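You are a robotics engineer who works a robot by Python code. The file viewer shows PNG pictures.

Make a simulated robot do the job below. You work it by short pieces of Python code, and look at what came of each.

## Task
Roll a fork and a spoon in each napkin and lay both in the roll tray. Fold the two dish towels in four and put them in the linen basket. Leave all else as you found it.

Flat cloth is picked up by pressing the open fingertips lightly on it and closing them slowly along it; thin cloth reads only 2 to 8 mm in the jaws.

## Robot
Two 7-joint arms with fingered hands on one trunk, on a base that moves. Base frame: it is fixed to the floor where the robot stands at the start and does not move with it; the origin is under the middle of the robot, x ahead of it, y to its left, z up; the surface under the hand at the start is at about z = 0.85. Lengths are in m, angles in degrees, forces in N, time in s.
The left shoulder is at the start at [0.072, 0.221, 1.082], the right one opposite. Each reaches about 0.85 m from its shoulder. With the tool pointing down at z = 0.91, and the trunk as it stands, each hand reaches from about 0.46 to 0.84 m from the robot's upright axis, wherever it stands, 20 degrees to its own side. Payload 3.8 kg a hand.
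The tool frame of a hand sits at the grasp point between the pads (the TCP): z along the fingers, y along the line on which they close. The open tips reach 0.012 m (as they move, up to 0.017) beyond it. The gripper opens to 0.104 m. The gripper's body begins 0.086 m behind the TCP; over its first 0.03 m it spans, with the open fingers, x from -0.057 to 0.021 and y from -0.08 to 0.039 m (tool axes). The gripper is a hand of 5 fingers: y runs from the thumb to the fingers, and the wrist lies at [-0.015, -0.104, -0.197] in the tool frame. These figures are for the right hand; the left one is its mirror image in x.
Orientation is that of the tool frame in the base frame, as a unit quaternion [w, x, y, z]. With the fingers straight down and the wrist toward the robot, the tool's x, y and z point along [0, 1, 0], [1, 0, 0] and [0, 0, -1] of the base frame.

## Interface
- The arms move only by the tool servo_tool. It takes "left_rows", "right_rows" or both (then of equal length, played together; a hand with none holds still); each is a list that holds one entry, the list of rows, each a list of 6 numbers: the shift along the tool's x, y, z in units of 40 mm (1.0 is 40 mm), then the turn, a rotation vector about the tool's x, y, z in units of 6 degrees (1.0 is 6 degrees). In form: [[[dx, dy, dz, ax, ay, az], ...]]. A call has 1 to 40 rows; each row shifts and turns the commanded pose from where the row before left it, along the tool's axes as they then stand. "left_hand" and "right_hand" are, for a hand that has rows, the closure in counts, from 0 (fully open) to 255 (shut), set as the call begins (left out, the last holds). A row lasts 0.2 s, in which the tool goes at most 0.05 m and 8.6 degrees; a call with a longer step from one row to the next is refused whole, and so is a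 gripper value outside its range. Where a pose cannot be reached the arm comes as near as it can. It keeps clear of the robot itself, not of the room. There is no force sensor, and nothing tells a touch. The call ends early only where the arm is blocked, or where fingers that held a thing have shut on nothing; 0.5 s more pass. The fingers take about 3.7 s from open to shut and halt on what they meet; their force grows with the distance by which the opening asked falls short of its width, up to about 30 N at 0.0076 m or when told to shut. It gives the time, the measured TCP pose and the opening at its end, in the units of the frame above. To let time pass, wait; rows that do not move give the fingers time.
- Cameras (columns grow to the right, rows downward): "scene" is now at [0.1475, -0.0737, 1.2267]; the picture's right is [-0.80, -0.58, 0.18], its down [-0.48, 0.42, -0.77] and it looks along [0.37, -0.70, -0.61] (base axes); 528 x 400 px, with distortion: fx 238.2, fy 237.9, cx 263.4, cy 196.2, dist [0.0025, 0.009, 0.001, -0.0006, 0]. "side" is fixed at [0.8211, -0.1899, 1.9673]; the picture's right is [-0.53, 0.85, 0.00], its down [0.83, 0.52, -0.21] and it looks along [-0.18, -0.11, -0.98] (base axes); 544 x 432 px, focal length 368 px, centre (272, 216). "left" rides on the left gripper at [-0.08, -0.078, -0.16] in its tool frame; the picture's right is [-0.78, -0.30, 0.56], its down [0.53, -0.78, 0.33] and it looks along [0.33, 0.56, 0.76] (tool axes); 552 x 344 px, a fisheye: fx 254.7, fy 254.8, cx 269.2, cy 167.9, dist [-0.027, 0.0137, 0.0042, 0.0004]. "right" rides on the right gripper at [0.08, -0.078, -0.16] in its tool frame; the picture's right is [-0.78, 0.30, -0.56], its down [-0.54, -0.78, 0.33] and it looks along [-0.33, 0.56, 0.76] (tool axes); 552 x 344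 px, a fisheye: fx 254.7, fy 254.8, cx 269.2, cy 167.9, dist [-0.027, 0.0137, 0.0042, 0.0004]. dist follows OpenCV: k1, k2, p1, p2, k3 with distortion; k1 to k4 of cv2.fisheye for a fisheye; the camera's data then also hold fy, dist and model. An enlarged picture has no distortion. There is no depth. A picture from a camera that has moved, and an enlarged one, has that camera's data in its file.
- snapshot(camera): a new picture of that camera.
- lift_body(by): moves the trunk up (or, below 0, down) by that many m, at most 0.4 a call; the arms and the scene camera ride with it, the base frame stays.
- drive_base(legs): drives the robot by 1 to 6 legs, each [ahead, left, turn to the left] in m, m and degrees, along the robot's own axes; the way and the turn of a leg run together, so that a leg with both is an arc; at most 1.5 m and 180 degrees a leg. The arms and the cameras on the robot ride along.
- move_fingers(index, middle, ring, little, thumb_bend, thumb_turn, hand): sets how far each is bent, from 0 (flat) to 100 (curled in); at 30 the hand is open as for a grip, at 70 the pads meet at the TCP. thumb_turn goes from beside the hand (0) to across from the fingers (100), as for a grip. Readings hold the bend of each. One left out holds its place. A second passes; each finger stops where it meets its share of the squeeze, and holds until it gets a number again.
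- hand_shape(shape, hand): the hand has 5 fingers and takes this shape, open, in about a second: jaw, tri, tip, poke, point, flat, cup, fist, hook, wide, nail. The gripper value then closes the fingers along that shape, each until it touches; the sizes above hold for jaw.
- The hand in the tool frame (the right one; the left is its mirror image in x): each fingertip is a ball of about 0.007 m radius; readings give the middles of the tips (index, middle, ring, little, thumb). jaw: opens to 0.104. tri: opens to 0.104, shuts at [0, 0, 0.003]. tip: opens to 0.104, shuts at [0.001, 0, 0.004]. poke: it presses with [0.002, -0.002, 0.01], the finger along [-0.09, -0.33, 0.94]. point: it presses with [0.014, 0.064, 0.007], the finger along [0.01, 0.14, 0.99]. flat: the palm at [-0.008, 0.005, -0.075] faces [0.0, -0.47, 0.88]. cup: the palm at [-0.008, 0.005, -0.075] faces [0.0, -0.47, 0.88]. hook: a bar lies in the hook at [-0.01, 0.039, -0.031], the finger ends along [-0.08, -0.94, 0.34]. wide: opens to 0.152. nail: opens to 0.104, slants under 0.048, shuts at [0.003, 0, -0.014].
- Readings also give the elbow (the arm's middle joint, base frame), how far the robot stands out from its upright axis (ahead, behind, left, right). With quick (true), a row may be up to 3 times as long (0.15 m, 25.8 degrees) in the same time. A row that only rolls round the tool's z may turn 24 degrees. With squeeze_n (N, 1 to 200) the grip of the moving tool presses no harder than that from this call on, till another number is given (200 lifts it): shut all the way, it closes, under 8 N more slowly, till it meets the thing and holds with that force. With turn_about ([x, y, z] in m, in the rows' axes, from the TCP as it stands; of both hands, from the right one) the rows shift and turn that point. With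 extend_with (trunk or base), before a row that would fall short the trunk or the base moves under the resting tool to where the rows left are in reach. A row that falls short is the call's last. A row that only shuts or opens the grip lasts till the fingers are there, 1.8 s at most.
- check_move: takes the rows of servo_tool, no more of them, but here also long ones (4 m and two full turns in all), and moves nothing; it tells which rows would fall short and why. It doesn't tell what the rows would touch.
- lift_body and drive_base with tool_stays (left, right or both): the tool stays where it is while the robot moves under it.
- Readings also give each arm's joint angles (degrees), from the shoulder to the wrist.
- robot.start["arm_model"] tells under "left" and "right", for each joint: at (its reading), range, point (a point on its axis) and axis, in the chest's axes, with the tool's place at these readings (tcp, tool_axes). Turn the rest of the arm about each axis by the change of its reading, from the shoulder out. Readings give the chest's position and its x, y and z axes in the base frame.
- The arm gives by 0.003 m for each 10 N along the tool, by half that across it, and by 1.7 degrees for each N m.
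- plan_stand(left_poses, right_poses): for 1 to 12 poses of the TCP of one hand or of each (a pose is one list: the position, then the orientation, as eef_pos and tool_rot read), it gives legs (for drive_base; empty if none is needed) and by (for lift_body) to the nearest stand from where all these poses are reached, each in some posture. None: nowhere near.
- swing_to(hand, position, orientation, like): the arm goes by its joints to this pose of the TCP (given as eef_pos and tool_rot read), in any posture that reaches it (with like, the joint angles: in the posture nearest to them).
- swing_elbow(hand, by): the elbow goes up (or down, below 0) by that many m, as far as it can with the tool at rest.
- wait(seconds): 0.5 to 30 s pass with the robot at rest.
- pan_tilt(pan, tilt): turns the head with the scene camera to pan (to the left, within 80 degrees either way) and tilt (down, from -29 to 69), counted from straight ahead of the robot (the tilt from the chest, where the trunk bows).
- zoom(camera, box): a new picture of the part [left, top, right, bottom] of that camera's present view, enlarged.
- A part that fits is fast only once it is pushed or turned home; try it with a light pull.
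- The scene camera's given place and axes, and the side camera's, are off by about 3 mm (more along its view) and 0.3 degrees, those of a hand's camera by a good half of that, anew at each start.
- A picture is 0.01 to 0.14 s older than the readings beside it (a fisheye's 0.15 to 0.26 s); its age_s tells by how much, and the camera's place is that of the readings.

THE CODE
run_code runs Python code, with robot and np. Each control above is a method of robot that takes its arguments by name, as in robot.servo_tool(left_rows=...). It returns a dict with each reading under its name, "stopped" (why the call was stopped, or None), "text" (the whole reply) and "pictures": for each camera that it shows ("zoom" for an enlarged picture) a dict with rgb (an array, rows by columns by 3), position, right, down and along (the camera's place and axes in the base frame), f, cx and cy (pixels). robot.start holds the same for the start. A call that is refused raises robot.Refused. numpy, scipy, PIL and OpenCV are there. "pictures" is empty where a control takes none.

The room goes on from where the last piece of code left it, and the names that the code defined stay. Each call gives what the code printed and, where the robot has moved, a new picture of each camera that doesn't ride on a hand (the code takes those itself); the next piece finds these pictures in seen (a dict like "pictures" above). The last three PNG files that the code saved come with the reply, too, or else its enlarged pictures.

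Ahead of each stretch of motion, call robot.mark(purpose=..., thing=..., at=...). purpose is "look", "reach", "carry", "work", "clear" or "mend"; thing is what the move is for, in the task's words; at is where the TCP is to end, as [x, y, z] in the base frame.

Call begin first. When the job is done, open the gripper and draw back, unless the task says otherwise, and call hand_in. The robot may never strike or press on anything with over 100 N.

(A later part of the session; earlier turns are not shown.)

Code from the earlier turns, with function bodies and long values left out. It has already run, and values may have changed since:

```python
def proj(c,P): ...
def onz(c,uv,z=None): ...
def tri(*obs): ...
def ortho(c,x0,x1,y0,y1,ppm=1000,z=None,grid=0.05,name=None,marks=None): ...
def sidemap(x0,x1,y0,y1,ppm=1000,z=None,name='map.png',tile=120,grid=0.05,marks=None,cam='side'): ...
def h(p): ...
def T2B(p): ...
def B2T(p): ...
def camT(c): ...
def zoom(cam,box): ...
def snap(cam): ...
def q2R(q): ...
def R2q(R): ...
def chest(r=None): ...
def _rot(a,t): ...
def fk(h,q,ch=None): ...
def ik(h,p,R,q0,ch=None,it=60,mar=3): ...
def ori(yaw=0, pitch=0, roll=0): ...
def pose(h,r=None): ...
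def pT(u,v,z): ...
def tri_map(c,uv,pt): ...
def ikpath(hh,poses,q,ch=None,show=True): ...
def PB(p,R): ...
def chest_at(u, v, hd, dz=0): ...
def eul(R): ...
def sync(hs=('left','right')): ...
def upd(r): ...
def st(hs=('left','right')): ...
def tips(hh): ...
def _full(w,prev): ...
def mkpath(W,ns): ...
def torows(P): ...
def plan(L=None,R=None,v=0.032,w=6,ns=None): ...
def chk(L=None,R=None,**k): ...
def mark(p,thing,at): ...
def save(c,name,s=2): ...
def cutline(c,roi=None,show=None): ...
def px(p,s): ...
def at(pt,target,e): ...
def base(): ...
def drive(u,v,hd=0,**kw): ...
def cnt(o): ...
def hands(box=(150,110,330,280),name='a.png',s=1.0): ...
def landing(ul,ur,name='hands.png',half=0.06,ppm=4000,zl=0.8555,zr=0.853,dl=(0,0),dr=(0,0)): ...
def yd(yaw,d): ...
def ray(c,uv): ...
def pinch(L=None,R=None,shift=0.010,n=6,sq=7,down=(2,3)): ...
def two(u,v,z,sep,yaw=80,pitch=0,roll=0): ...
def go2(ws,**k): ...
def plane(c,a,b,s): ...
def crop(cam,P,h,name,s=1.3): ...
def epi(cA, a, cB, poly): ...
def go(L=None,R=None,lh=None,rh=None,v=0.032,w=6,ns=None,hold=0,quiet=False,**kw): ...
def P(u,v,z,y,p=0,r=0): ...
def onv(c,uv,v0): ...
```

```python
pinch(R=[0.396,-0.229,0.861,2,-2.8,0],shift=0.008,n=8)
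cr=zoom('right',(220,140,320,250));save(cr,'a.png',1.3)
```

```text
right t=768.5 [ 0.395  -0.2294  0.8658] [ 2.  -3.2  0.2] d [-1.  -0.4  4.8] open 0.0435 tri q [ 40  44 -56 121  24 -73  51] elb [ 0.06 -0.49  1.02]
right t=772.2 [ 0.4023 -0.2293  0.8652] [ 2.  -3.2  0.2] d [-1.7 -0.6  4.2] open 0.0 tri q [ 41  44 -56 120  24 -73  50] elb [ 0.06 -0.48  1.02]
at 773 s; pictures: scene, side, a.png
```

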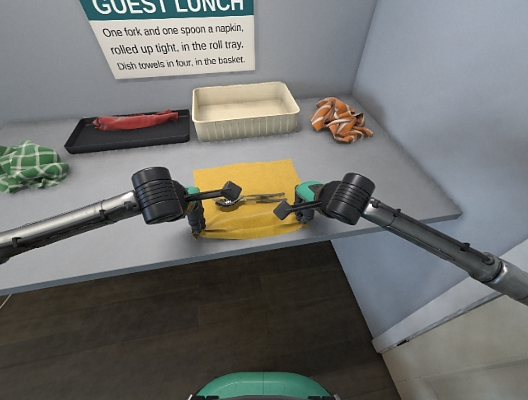

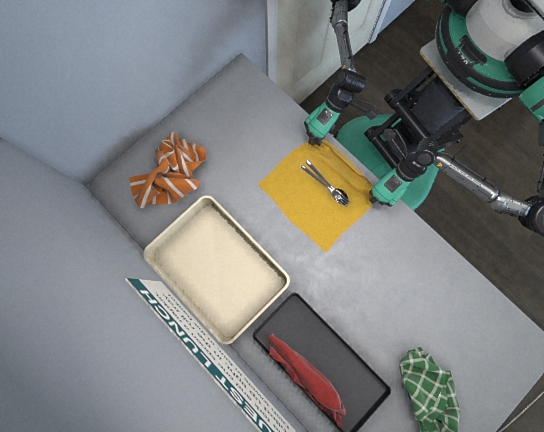

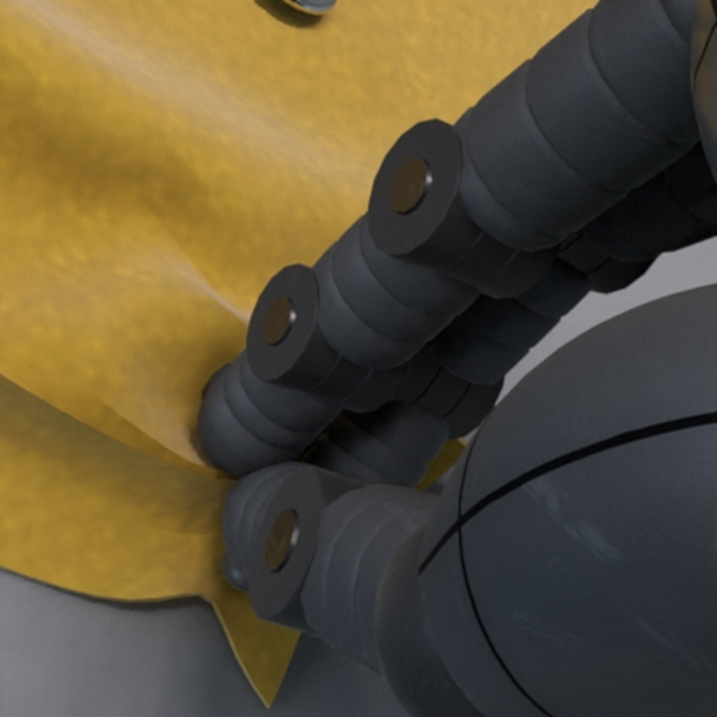

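```python
mark('work','yellow napkin: near edge over the cutlery',[0.50,-0.23,0.875])
go(R=[[0.404,-0.228,0.866]],rh=255,squeeze_n=25,ns=[2],quiet=True)
go(L=[[0.416,0.012,0.889,0,4],[0.424,0.012,0.902,0,8]],R=[[0.406,-0.227,0.876,2,0],[0.416,-0.226,0.898,2,8]],lh=255,rh=255,ns=[3,3])
hands((110,70,330,280))
sidemap(0.33,0.54,-0.29,0.06,2700,0.862,'m.png',tile=70,grid=0.02)
```

```text
left t=775.4 [0.423  0.011  0.9037] [0.1 7.8 0.3] d [-1.  -1.   1.7] open 0.0 tri q [ 58  51 -64 123  40 -90  74] elb [0.24 0.33 1.08]
right t=775.4 [ 0.4144 -0.227   0.8984] [2.2 8.1 0.3] d [-1.6 -1.   0.4] open 0.0 tri q [ 51  37 -54 112  39 -85  44] elb [ 0.11 -0.47  1.03]
at 775 s; pictures: scene, side, a.png, m.png
```

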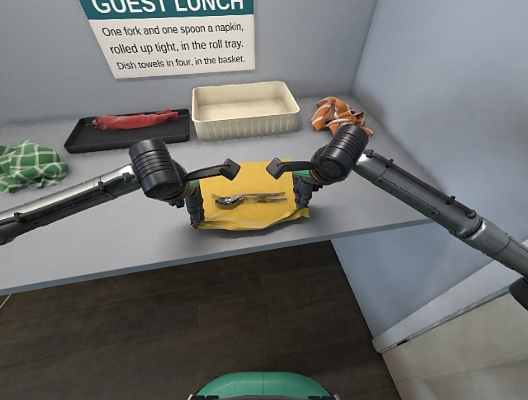

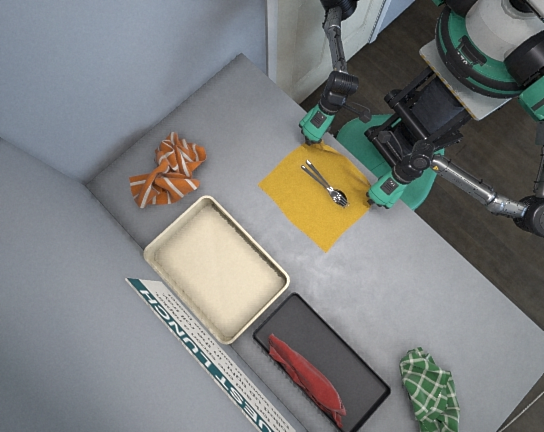

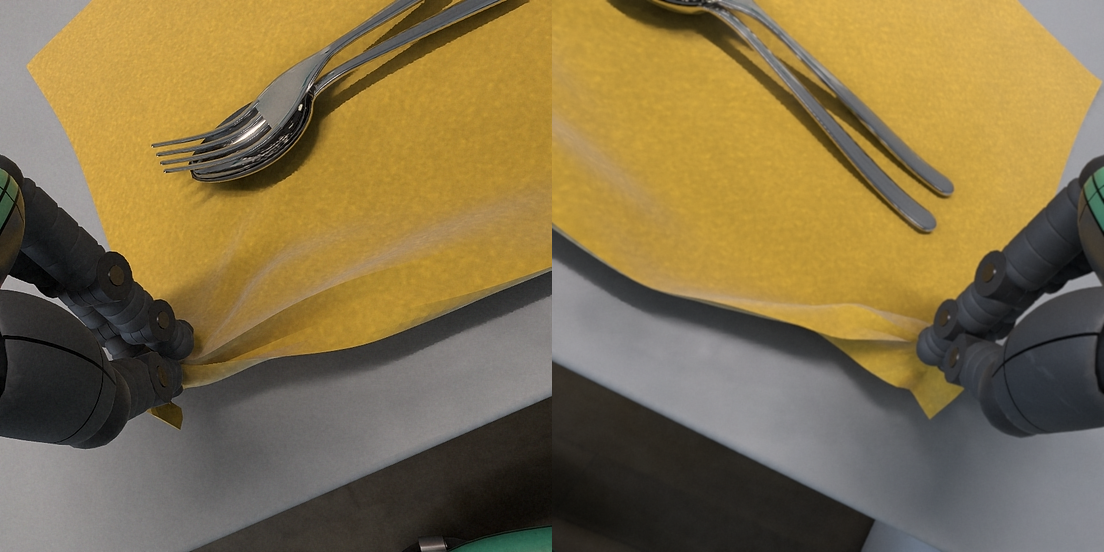

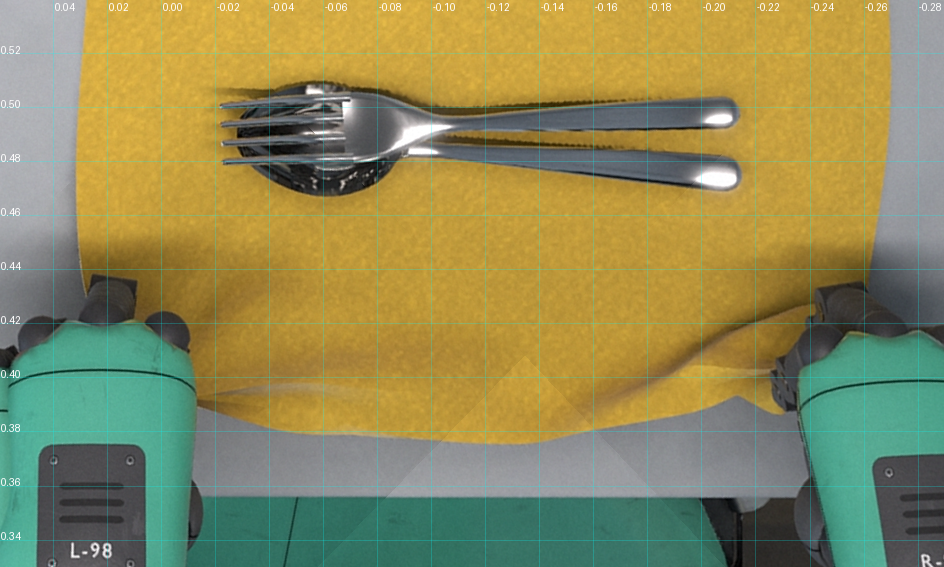

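```python
go(L=[[0.452,0.013,0.922,0,17],[0.492,0.013,0.915,0,28],[0.522,0.013,0.892,0,34],[0.53,0.012,0.878,0,34]],R=[[0.448,-0.229,0.919,2,17],[0.49,-0.231,0.912,2,28],[0.521,-0.231,0.888,2,33],[0.529,-0.231,0.874,2,33]],ns=[3,3,3,2])
hands((110,70,330,280))
cB=zoom('scene',(180,150,330,240));save(cB,'b.png',1.8)
sidemap(0.40,0.60,-0.29,0.06,2700,0.868,'m.png',tile=70,grid=0.02)
```

```text
left t=778.1 [0.529  0.0121 0.8785] [ 0.4 33.9  0.2] d [-1.   0.1  0.5] open 0.0 tri q [ 69  30 -61  70  61 -93  44] elb [0.3  0.23 1.09]
right t=778.1 [ 0.5275 -0.232   0.8747] [ 2.2 32.9  0.3] d [-1.5 -1.   0.7] open 0.0 tri q [ 74   4 -56  39  51 -88  15] elb [ 0.23 -0.32  1.1 ]
at 779 s; pictures: scene, side, a.png, b.png, m.png
```

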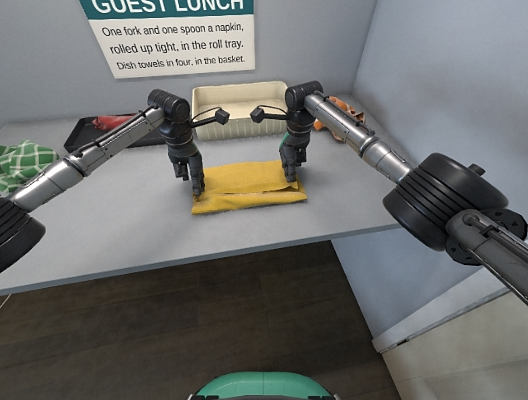

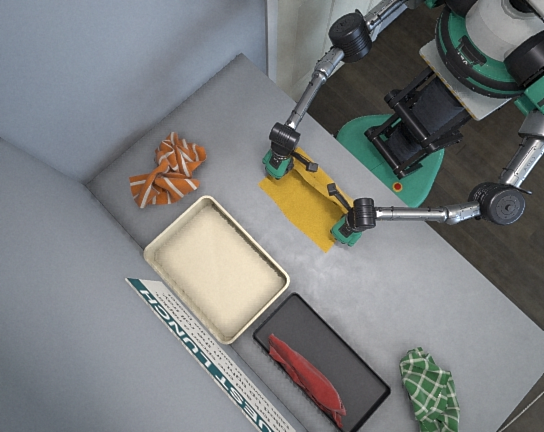

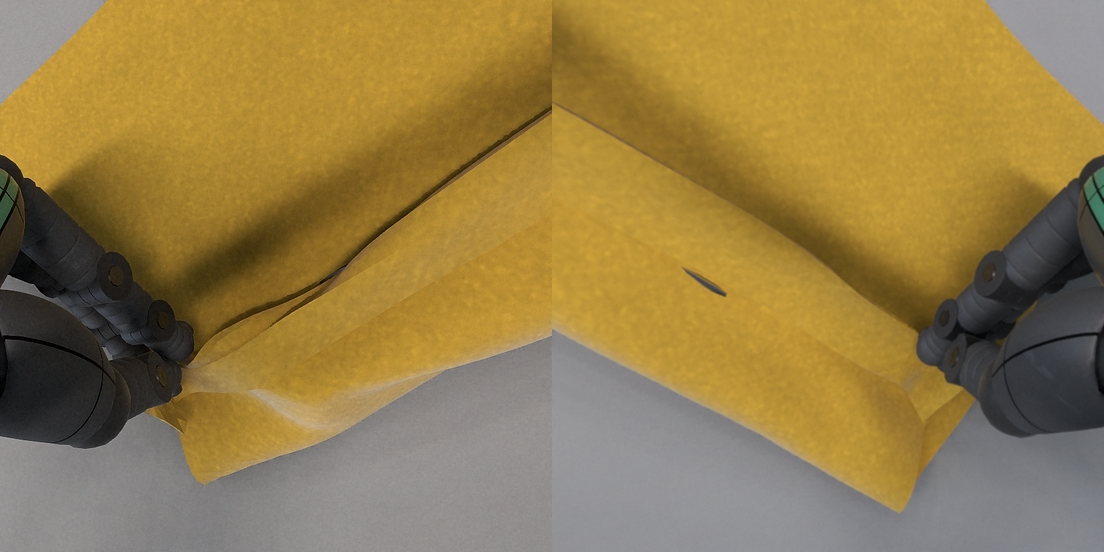

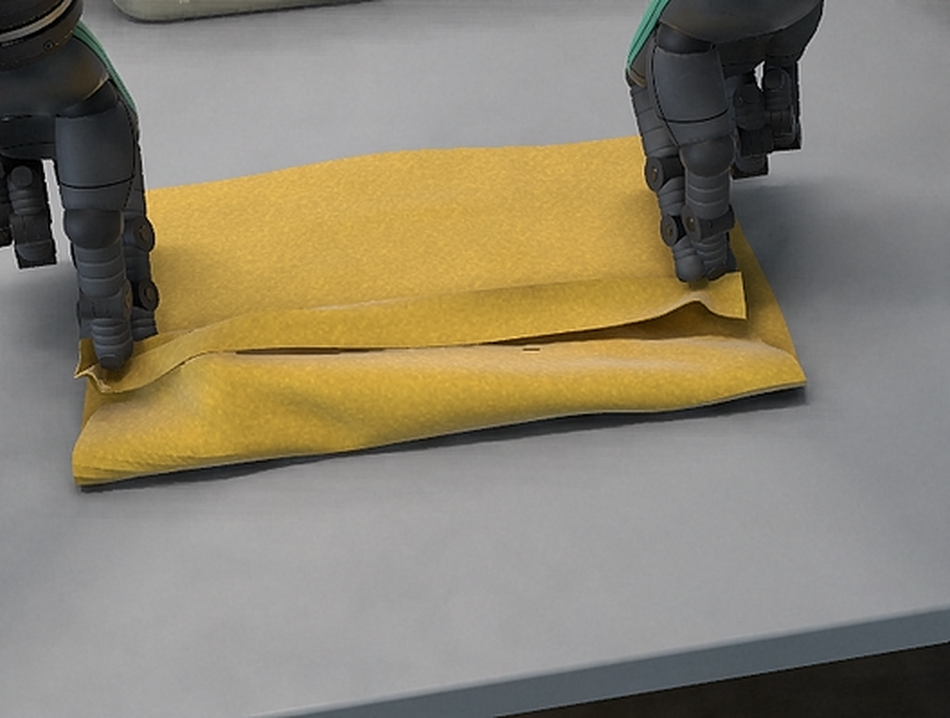

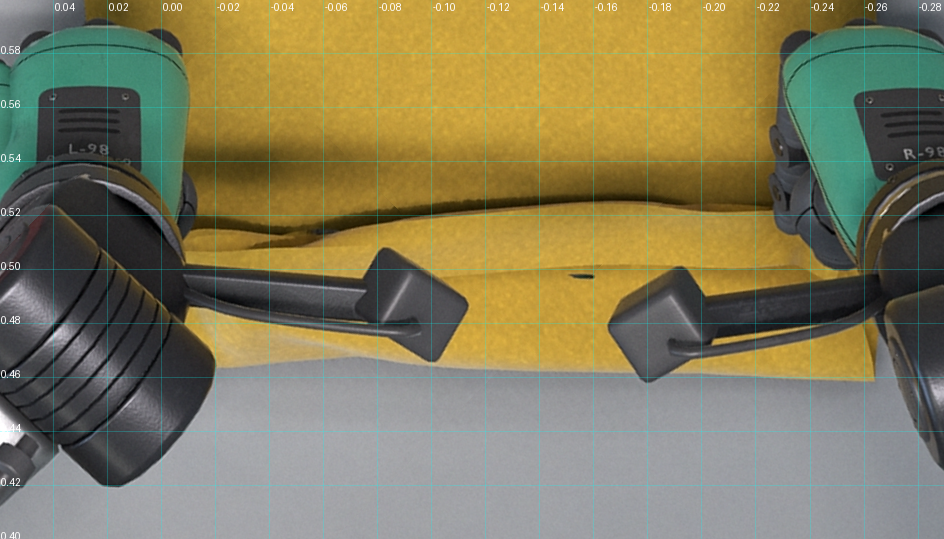

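```python
mark('reach','far corners of the yellow napkin',[0.63,-0.245,0.862])
go(L=[[0.529,0.012,0.881,0,30],[0.545,0.016,0.898,0,21],[0.59,0.016,0.905,0,8]],R=[[0.528,-0.231,0.878,2,29],[0.544,-0.235,0.895,2,20],[0.59,-0.243,0.902,4,8]],lh=cnt(0.04),rh=cnt(0.04),ns=[5,3,3])
cB=zoom('scene',(180,145,330,235));save(cB,'b.png',1.8)
sidemap(0.43,0.70,-0.30,0.06,2600,0.862,'m.png',tile=70,grid=0.02)
```

```text
left t=781.5 [0.5888 0.0155 0.906 ] [-0.   8.1  0.1] d [-1.2 -0.5  1. ] open 0.0403 tri q [ 68  37 -63  84  45 -78  52] elb [0.29 0.27 1.09]
right t=781.5 [ 0.5883 -0.2436  0.9029] [3.8 8.  0.1] d [-1.7 -0.6  0.9] open 0.0399 tri q [ 70  15 -56  60  44 -71  21] elb [ 0.2  -0.37  1.08]
at 782 s; pictures: scene, side, b.png, m.png
```

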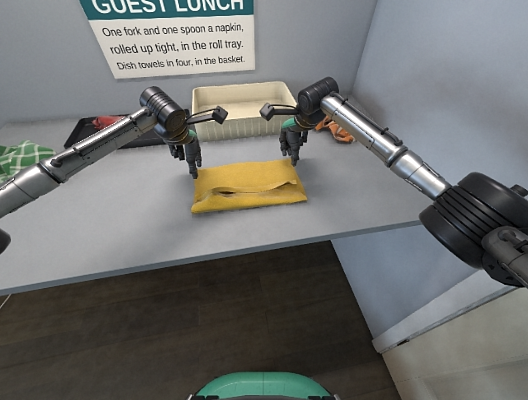

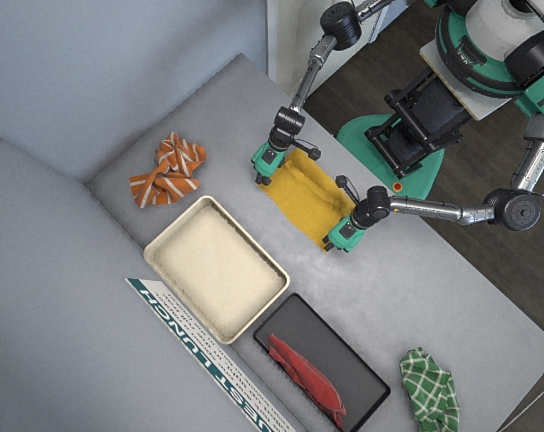

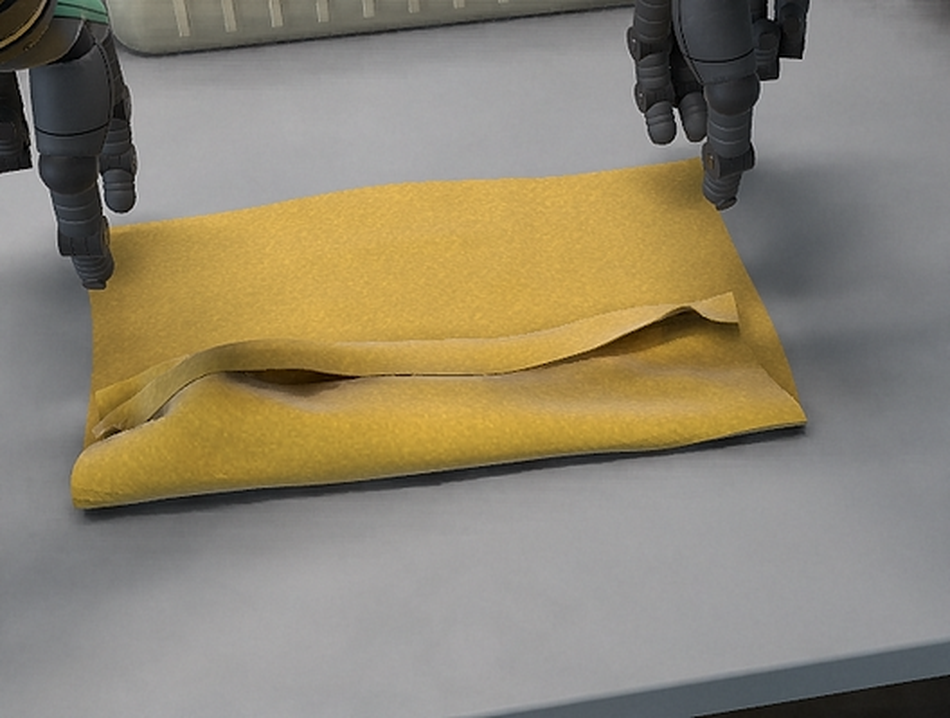

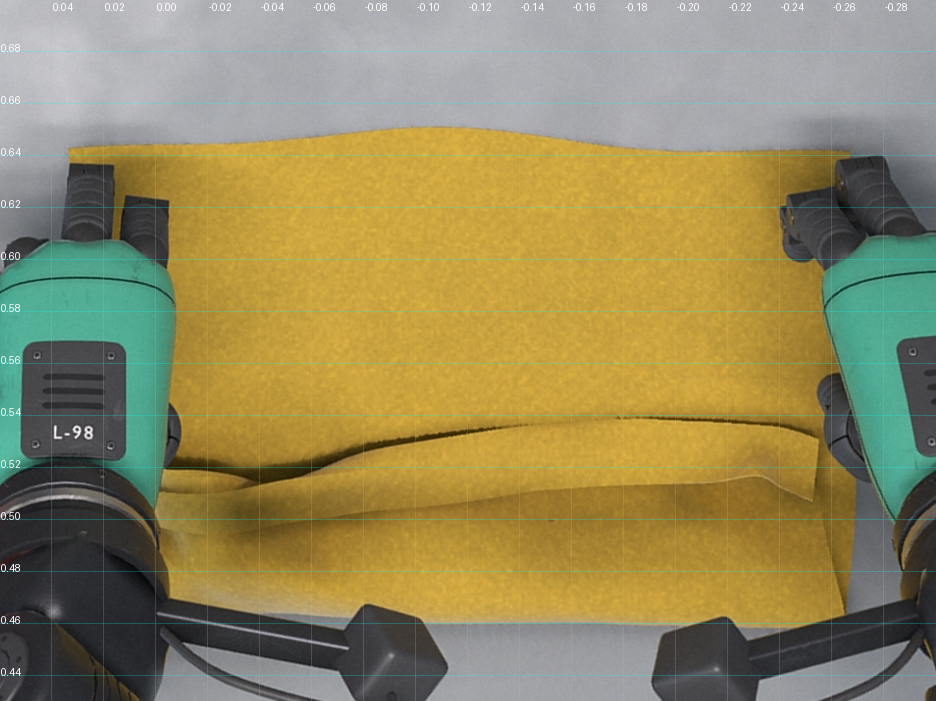

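```python
go(L=[[0.613,0.016,0.883,0,-1.5]],R=[[0.609,-0.243,0.88,4,-2]],lh=cnt(0.036),rh=cnt(0.036),ns=[3],hold=1)
landing(1,1,zl=0.856,zr=0.8535)
print(tips('left')[[0,1,4]].round(4),tips('right')[[0,1,4]].round(4))
```

```text
left t=782.6 [0.6116 0.016  0.8839] [ 0.2 -1.5  0.1] d [-1.4 -0.   0.9] open 0.0351 tri q [ 65  38 -65  85  34 -70  57] elb [0.28 0.27 1.08]
right t=782.6 [ 0.6069 -0.2442  0.881 ] [ 4.2 -2.2  0.1] d [-2.1 -1.2  1. ] open 0.0376 tri q [ 64  17 -56  64  38 -59  24] elb [ 0.19 -0.38  1.06]
[[0.6372 0.0078 0.881 ]
 [0.6357 0.025  0.8806]
 [0.5855 0.0162 0.88  ]] [[ 0.6313 -0.2345  0.8778]
 [ 0.6326 -0.2515  0.8789]
 [ 0.5808 -0.247   0.8779]]
at 783 s; pictures: scene, side, hands.png
```

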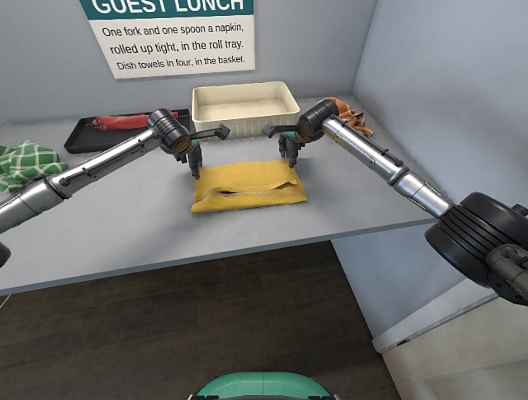

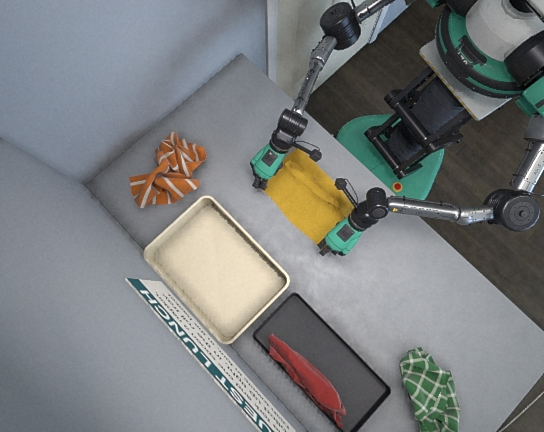

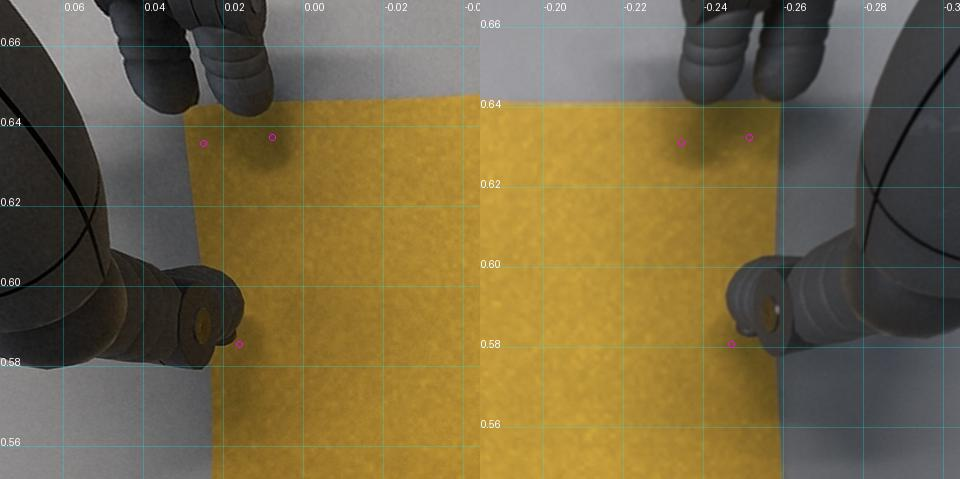

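```python
pinch(L=[0.615,0.011,0.8635,0,-1.5,0],R=[0.612,-0.240,0.861,2,-2,0],shift=-0.008,n=8)
hands((190,130,330,260))
```

```text
left t=784.0 [0.6135 0.0106 0.8675] [ 0.1 -1.5  0. ] d [-1.5 -0.4  4. ] open 0.0349 tri q [ 64  36 -65  82  33 -68  57] elb [0.28 0.26 1.07]
right t=784.0 [ 0.61   -0.2406  0.8652] [ 2.2 -2.1  0.2] d [-2.  -0.6  4.2] open 0.0367 tri q [ 64  15 -56  61  36 -58  26] elb [ 0.19 -0.38  1.06]
left t=788.1 [0.6067 0.0104 0.8678] [ 0.2 -1.7 -0. ] d [-0.3 -0.6  4.3] open 0.0 tri q [ 64  37 -67  84  33 -68  59] elb [0.28 0.27 1.07]
right t=788.1 [ 0.6033 -0.2406  0.8651] [ 2.1 -2.3  0.2] d [-0.7 -0.4  4.1] open 0.0 tri q [ 63  17 -56  64  35 -58  28] elb [ 0.19 -0.38  1.05]
at 788 s; pictures: scene, side, a.png
```

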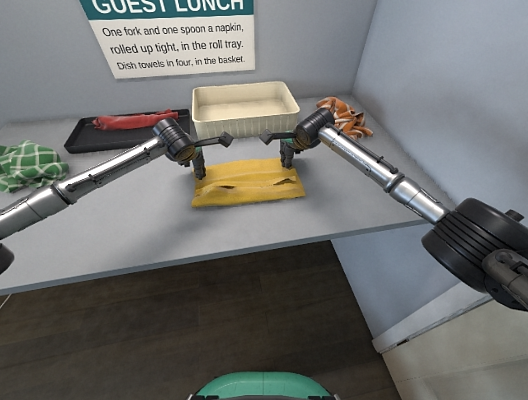

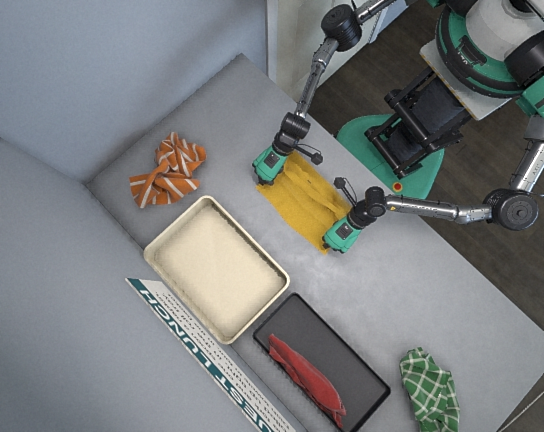

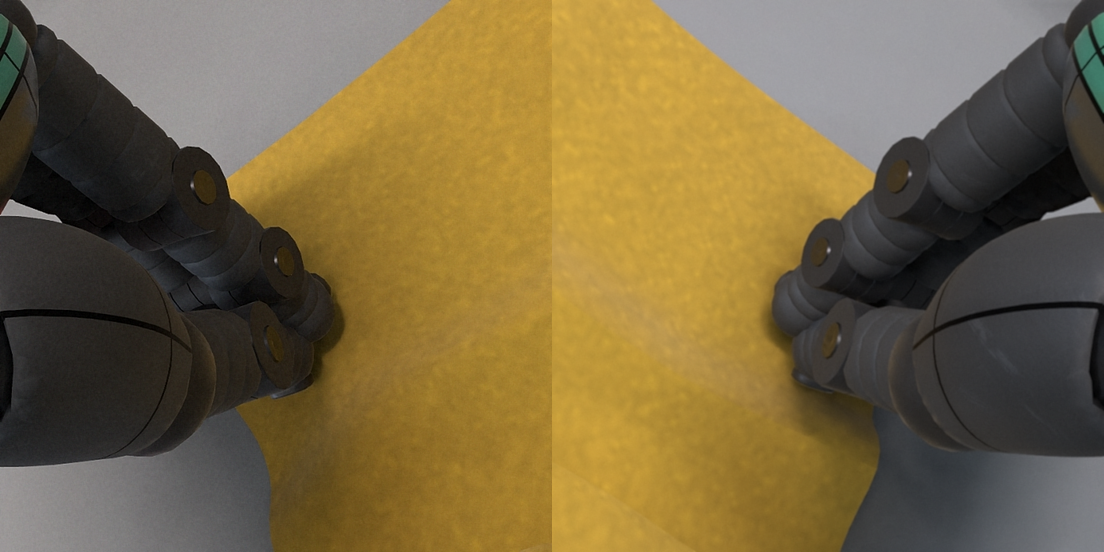

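```python
mark('mend','far corners of the yellow napkin',[0.628,-0.24,0.861])
go(L=[[0.609,0.011,0.875,0,-0.5]],R=[[0.606,-0.240,0.872,2,-1]],ns=[2],quiet=True)
go(L=[[0.629,0.011,0.877,0,0.7]],R=[[0.626,-0.240,0.874,2,0.5]],lh=cnt(0.036),rh=cnt(0.036),ns=[6],hold=1)
landing(1,1,zl=0.856,zr=0.8535)
print(tips('left')[[0,1,4]].round(4),tips('right')[[0,1,4]].round(4))
```

```text
left t=790.8 [0.628  0.0111 0.8782] [ 0.2  0.5 -0.1] d [-1.   0.1  1.2] open 0.0353 tri q [ 67  34 -65  77  37 -68  54] elb [0.29 0.25 1.08]
right t=790.8 [ 0.6243 -0.2413  0.8746] [2.1 0.  0.3] d [-1.7 -1.3  0.6] open 0.0365 tri q [ 68  11 -56  53  38 -59  22] elb [ 0.21 -0.36  1.07]
[[0.6524 0.0035 0.874 ]
 [0.6534 0.0204 0.8739]
 [0.6021 0.0105 0.8757]] [[ 0.6488 -0.2313  0.8708]
 [ 0.6492 -0.2486  0.871 ]
 [ 0.5977 -0.2424  0.8714]]
at 791 s; pictures: scene, side, hands.png
```

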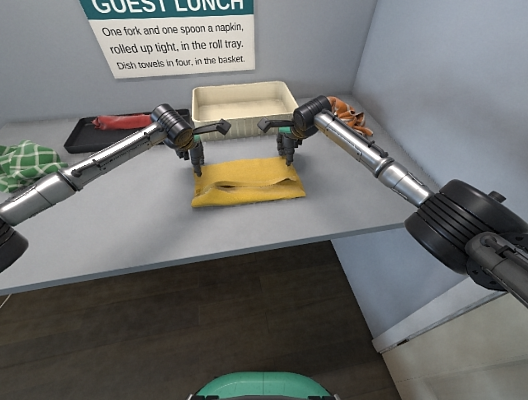

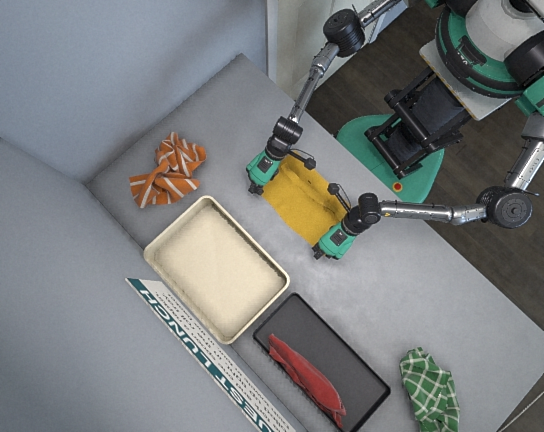

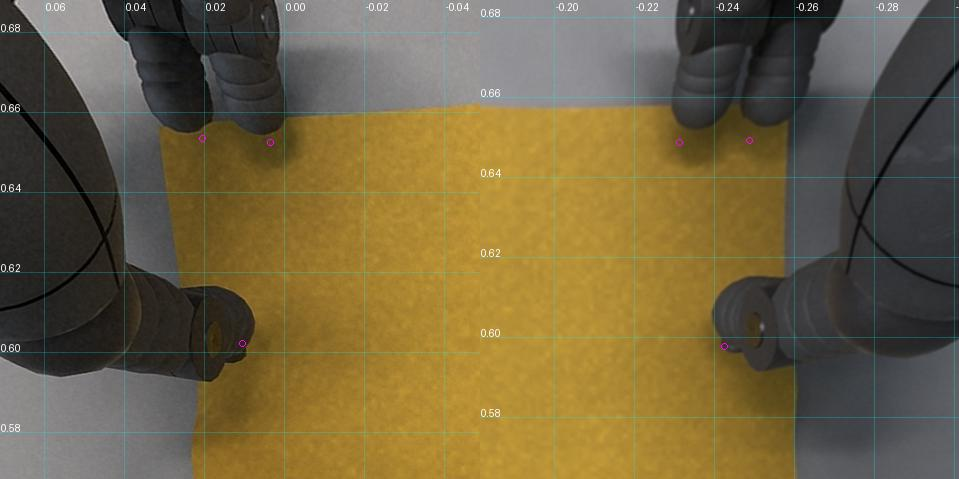

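```python
pinch(L=[0.628,0.011,0.8635,0,0.1,0],R=[0.628,-0.240,0.861,2,0.7,0],shift=-0.013,n=7)
hands((190,130,330,260))
```

```text
left t=792.3 [0.6272 0.0105 0.8675] [ 0.2 -0.6  0.2] d [-0.8 -0.5  4. ] open 0.0357 tri q [ 66  34 -66  77  35 -67  55] elb [0.28 0.25 1.07]
right t=792.3 [ 0.6266 -0.2408  0.8641] [ 2.2  0.2 -0.1] d [-1.4 -0.8  3.1] open 0.0367 tri q [ 68  10 -56  49  38 -57  21] elb [ 0.21 -0.35  1.07]
left t=794.6 [0.6141 0.0097 0.8677] [ 0.1 -0.2  0.1] d [-0.9 -1.3  4.2] open 0.0 tri q [ 64  35 -66  81  34 -68  56] elb [0.28 0.26 1.07]
right t=794.6 [ 0.6136 -0.2408  0.865 ] [ 2.1  0.4 -0.1] d [-1.4 -0.3  4. ] open 0.0 tri q [ 66  12 -56  56  37 -59  24] elb [ 0.2  -0.36  1.06]
at 795 s; pictures: scene, side, a.png
```

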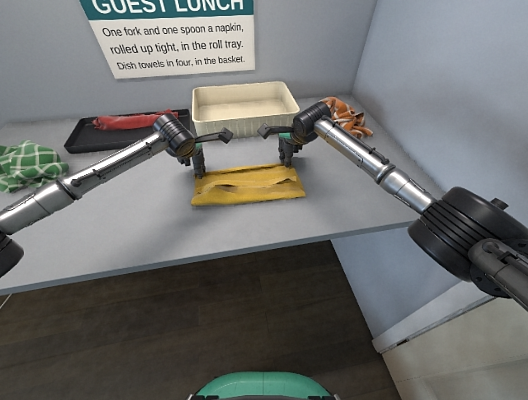

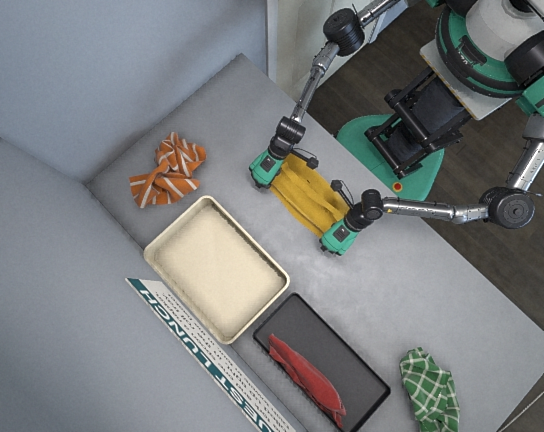

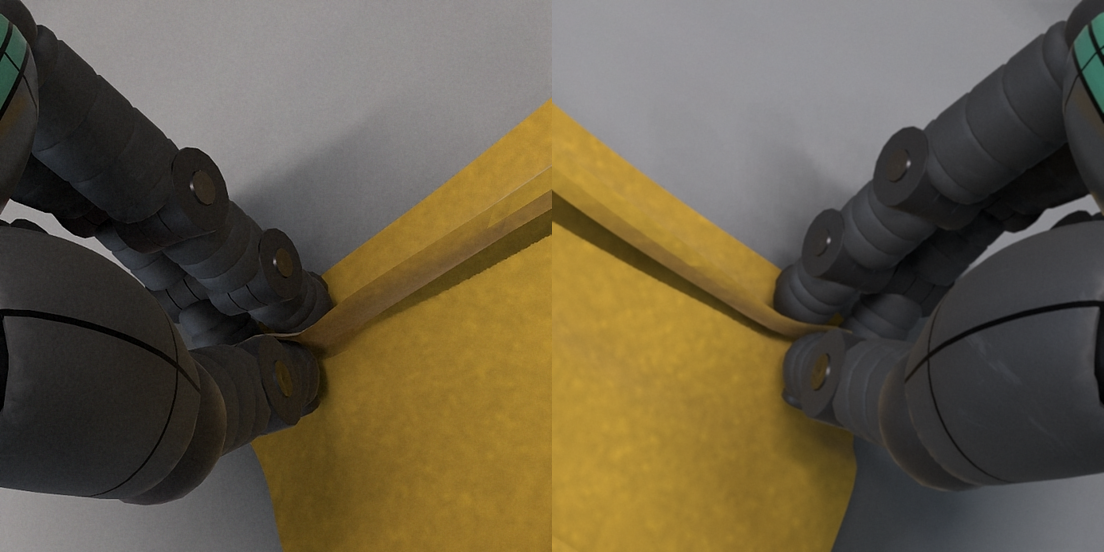

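```python
mark('work','yellow napkin: far edge over the bundle',[0.41,-0.24,0.877])
go(L=[[0.612,0.011,0.877,0,0],[0.595,0.011,0.91,0,-5],[0.55,0.011,0.945,0,-13],[0.495,0.011,0.945,0,-21],[0.452,0.011,0.917,0,-28],[0.432,0.011,0.898,0,-31]],
   R=[[0.612,-0.240,0.874,2,0],[0.595,-0.24,0.907,2,-5],[0.55,-0.24,0.942,2,-13],[0.495,-0.24,0.942,2,-21],[0.452,-0.24,0.914,2,-28],[0.432,-0.24,0.895,2,-31]],lh=255,rh=255,squeeze_n=18,ns=[3,3,3,3,3,2])
hands((110,70,330,280))
cB=zoom('scene',(180,150,330,240));save(cB,'b.png',1.8)
sidemap(0.36,0.58,-0.30,0.06,2600,0.868,'m.png',tile=70,grid=0.02)
```

```text
left t=798.5 [0.4309 0.0106 0.8986] [ -0.  -31.1   0.1] d [-1.1 -0.4  0.6] open 0.0 tri q [ 46  54 -79 133 -19 -87  92] elb [0.2  0.35 1.05]
right t=798.5 [ 0.43   -0.2415  0.8962] [  2.2 -31.2  -0.2] d [-2.  -1.5  1.2] open 0.0 tri q [ 28  49 -53 125 -11 -53  66] elb [ 0.01 -0.5   1.01]
at 799 s; pictures: scene, side, a.png, b.png, m.png
```

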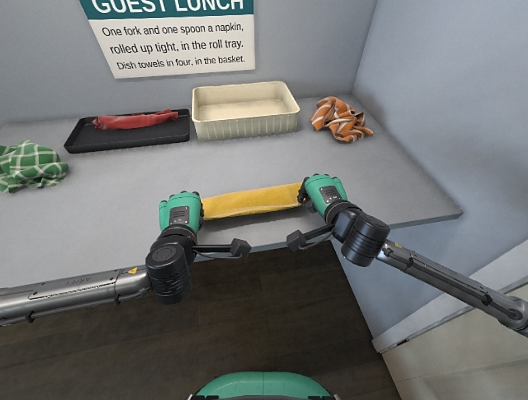

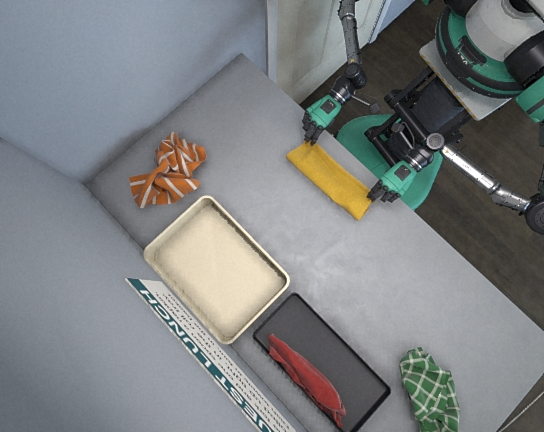

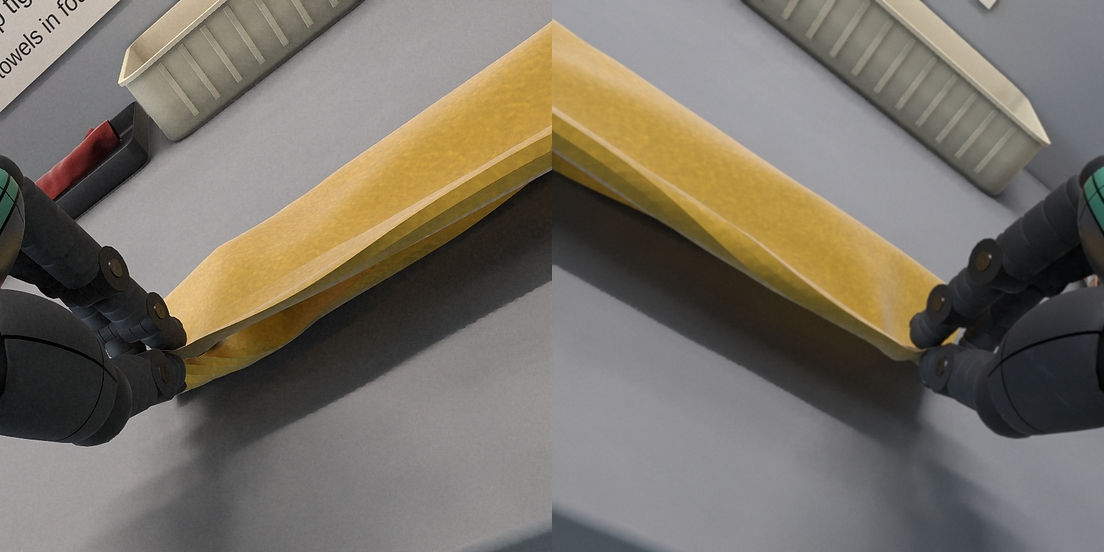

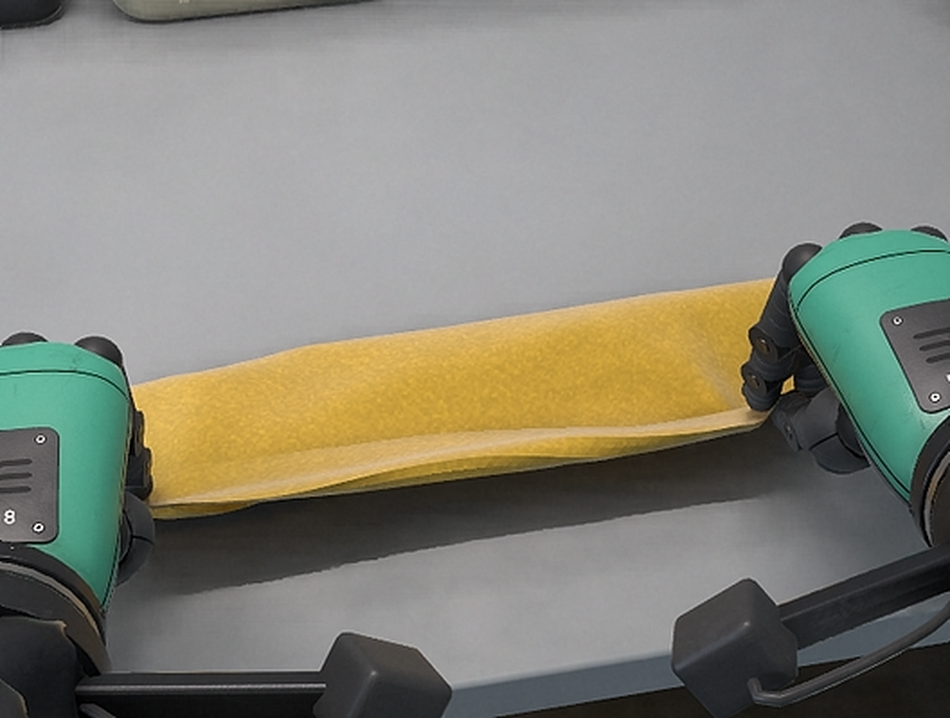

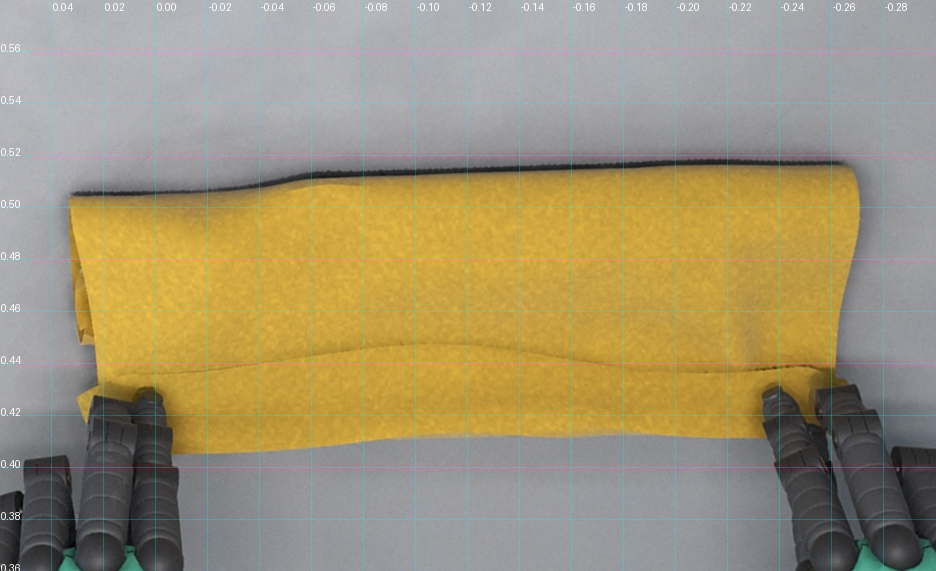

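```python
go(L=[[0.426,0.011,0.879,0,-31]],R=[[0.425,-0.24,0.876,2,-31]],ns=[3])
mark('reach','ends of the yellow roll',[0.48,-0.243,0.8625])
go(L=[[0.425,0.011,0.879,0,-28],[0.403,0.012,0.887,0,-16],[0.405,0.014,0.912,0,-6],[0.47,0.012,0.91,0,1]],R=[[0.424,-0.24,0.876,2,-28],[0.402,-0.241,0.884,2,-16],[0.405,-0.243,0.91,2,-6],[0.48,-0.243,0.907,0,1]],lh=cnt(0.03),rh=cnt(0.03),ns=[5,3,3,4])
cB=zoom('scene',(180,160,330,250));save(cB,'b.png',1.8)
sidemap(0.36,0.56,-0.30,0.06,2600,0.868,'m.png',tile=70,grid=0.02)
hands((110,70,330,290))
```

```text
left t=799.6 [0.4252 0.011  0.88  ] [ -0.  -31.1   0.1] d [-0.8  0.   1. ] open 0.0 tri q [ 46  54 -82 131 -21 -86  94] elb [0.2  0.35 1.05]
right t=799.6 [ 0.424  -0.2414  0.8761] [  2.2 -31.1  -0.2] d [-1.  -1.4  0.1] open 0.0 tri q [ 26  50 -54 124 -16 -51  69] elb [ 0.  -0.5  1. ]
left t=803.2 [0.4689 0.012  0.9104] [-0.1  0.7  0.2] d [-1.1 -0.   0.4] open 0.0304 tri q [ 59  50 -64 119  34 -86  71] elb [0.24 0.33 1.08]
right t=803.2 [ 0.4788 -0.2445  0.9074] [ 0.   0.9 -0. ] d [-1.2 -1.5  0.4] open 0.03 tri q [ 54  34 -53 103  35 -78  42] elb [ 0.12 -0.46  1.04]
at 803 s; pictures: scene, side, b.png, m.png, a.png
```

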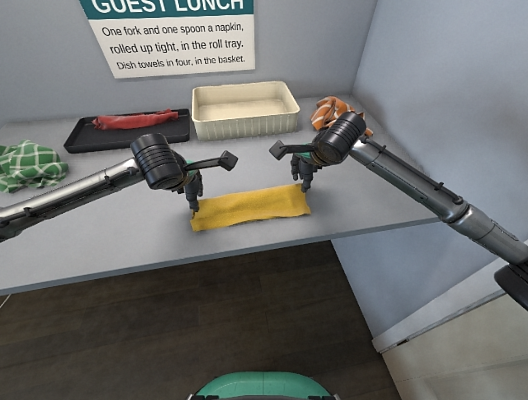

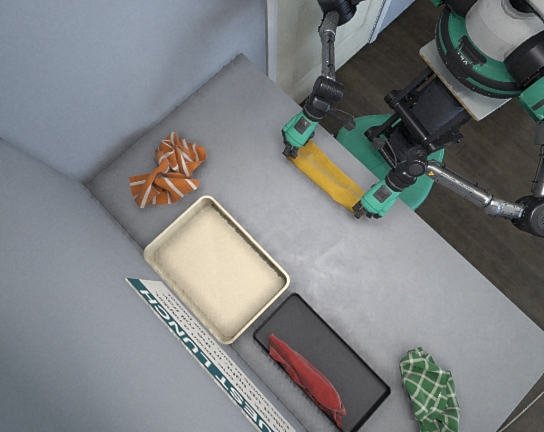

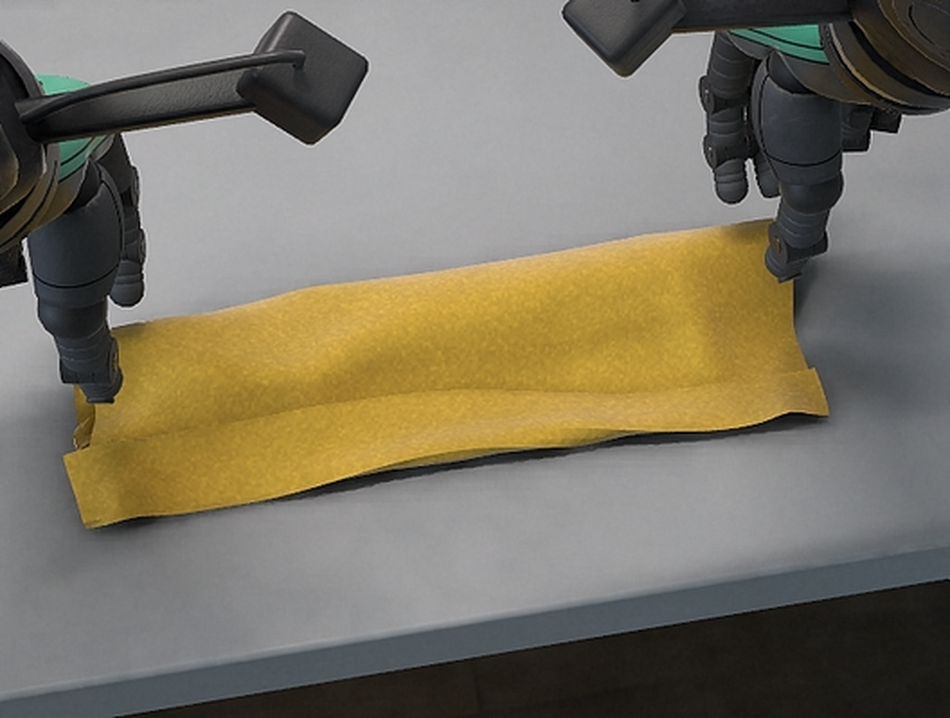

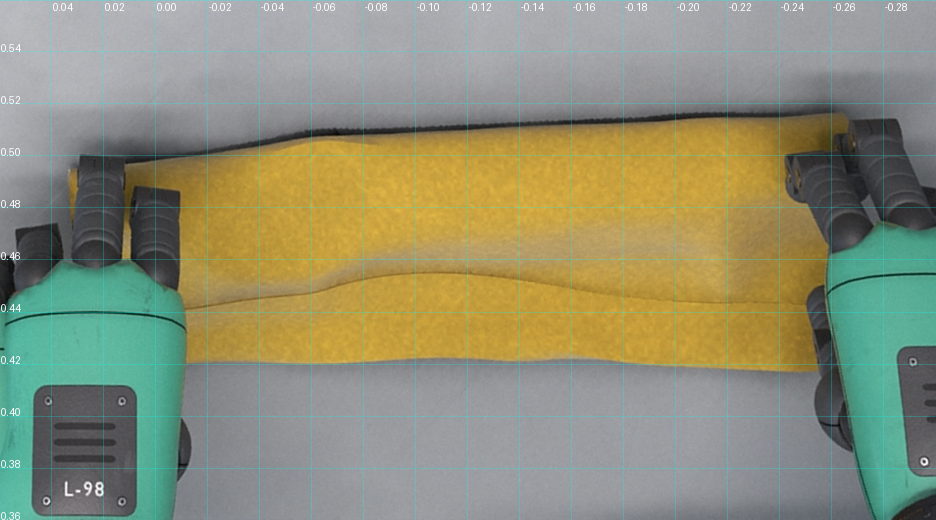

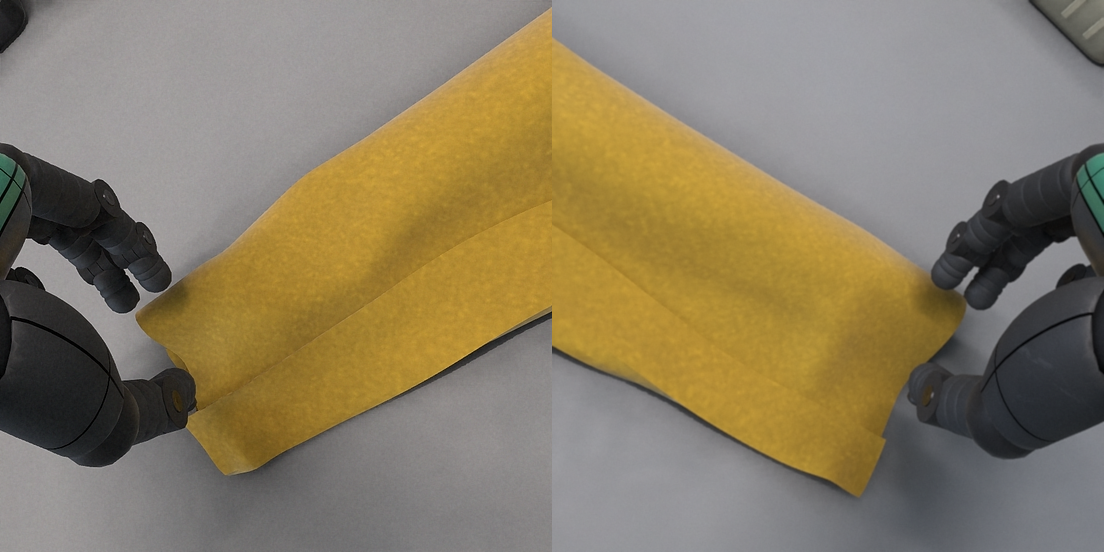

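```python
mark('work','yellow napkin: smooth the tail open',[0.432,-0.243,0.8625])
go(L=[[0.453,0.011,0.886,0,-2]],R=[[0.455,-0.240,0.885,0,-2.5]],lh=cnt(0.02),rh=cnt(0.024),ns=[3],hold=1)
landing(1,1,zl=0.860,zr=0.858)
```

```text
left t=804.4 [0.4523 0.0109 0.8868] [-0.1 -2.  -0. ] d [-0.7 -0.1  0.8] open 0.0191 tri q [ 55  52 -66 122  27 -84  76] elb [0.23 0.34 1.07]
right t=804.4 [ 0.4534 -0.241   0.8855] [-0.1 -2.5  0.4] d [-1.6 -1.   0.5] open 0.0241 tri q [ 48  38 -54 110  29 -74  46] elb [ 0.09 -0.47  1.02]
at 804 s; pictures: scene, side, hands.png
```

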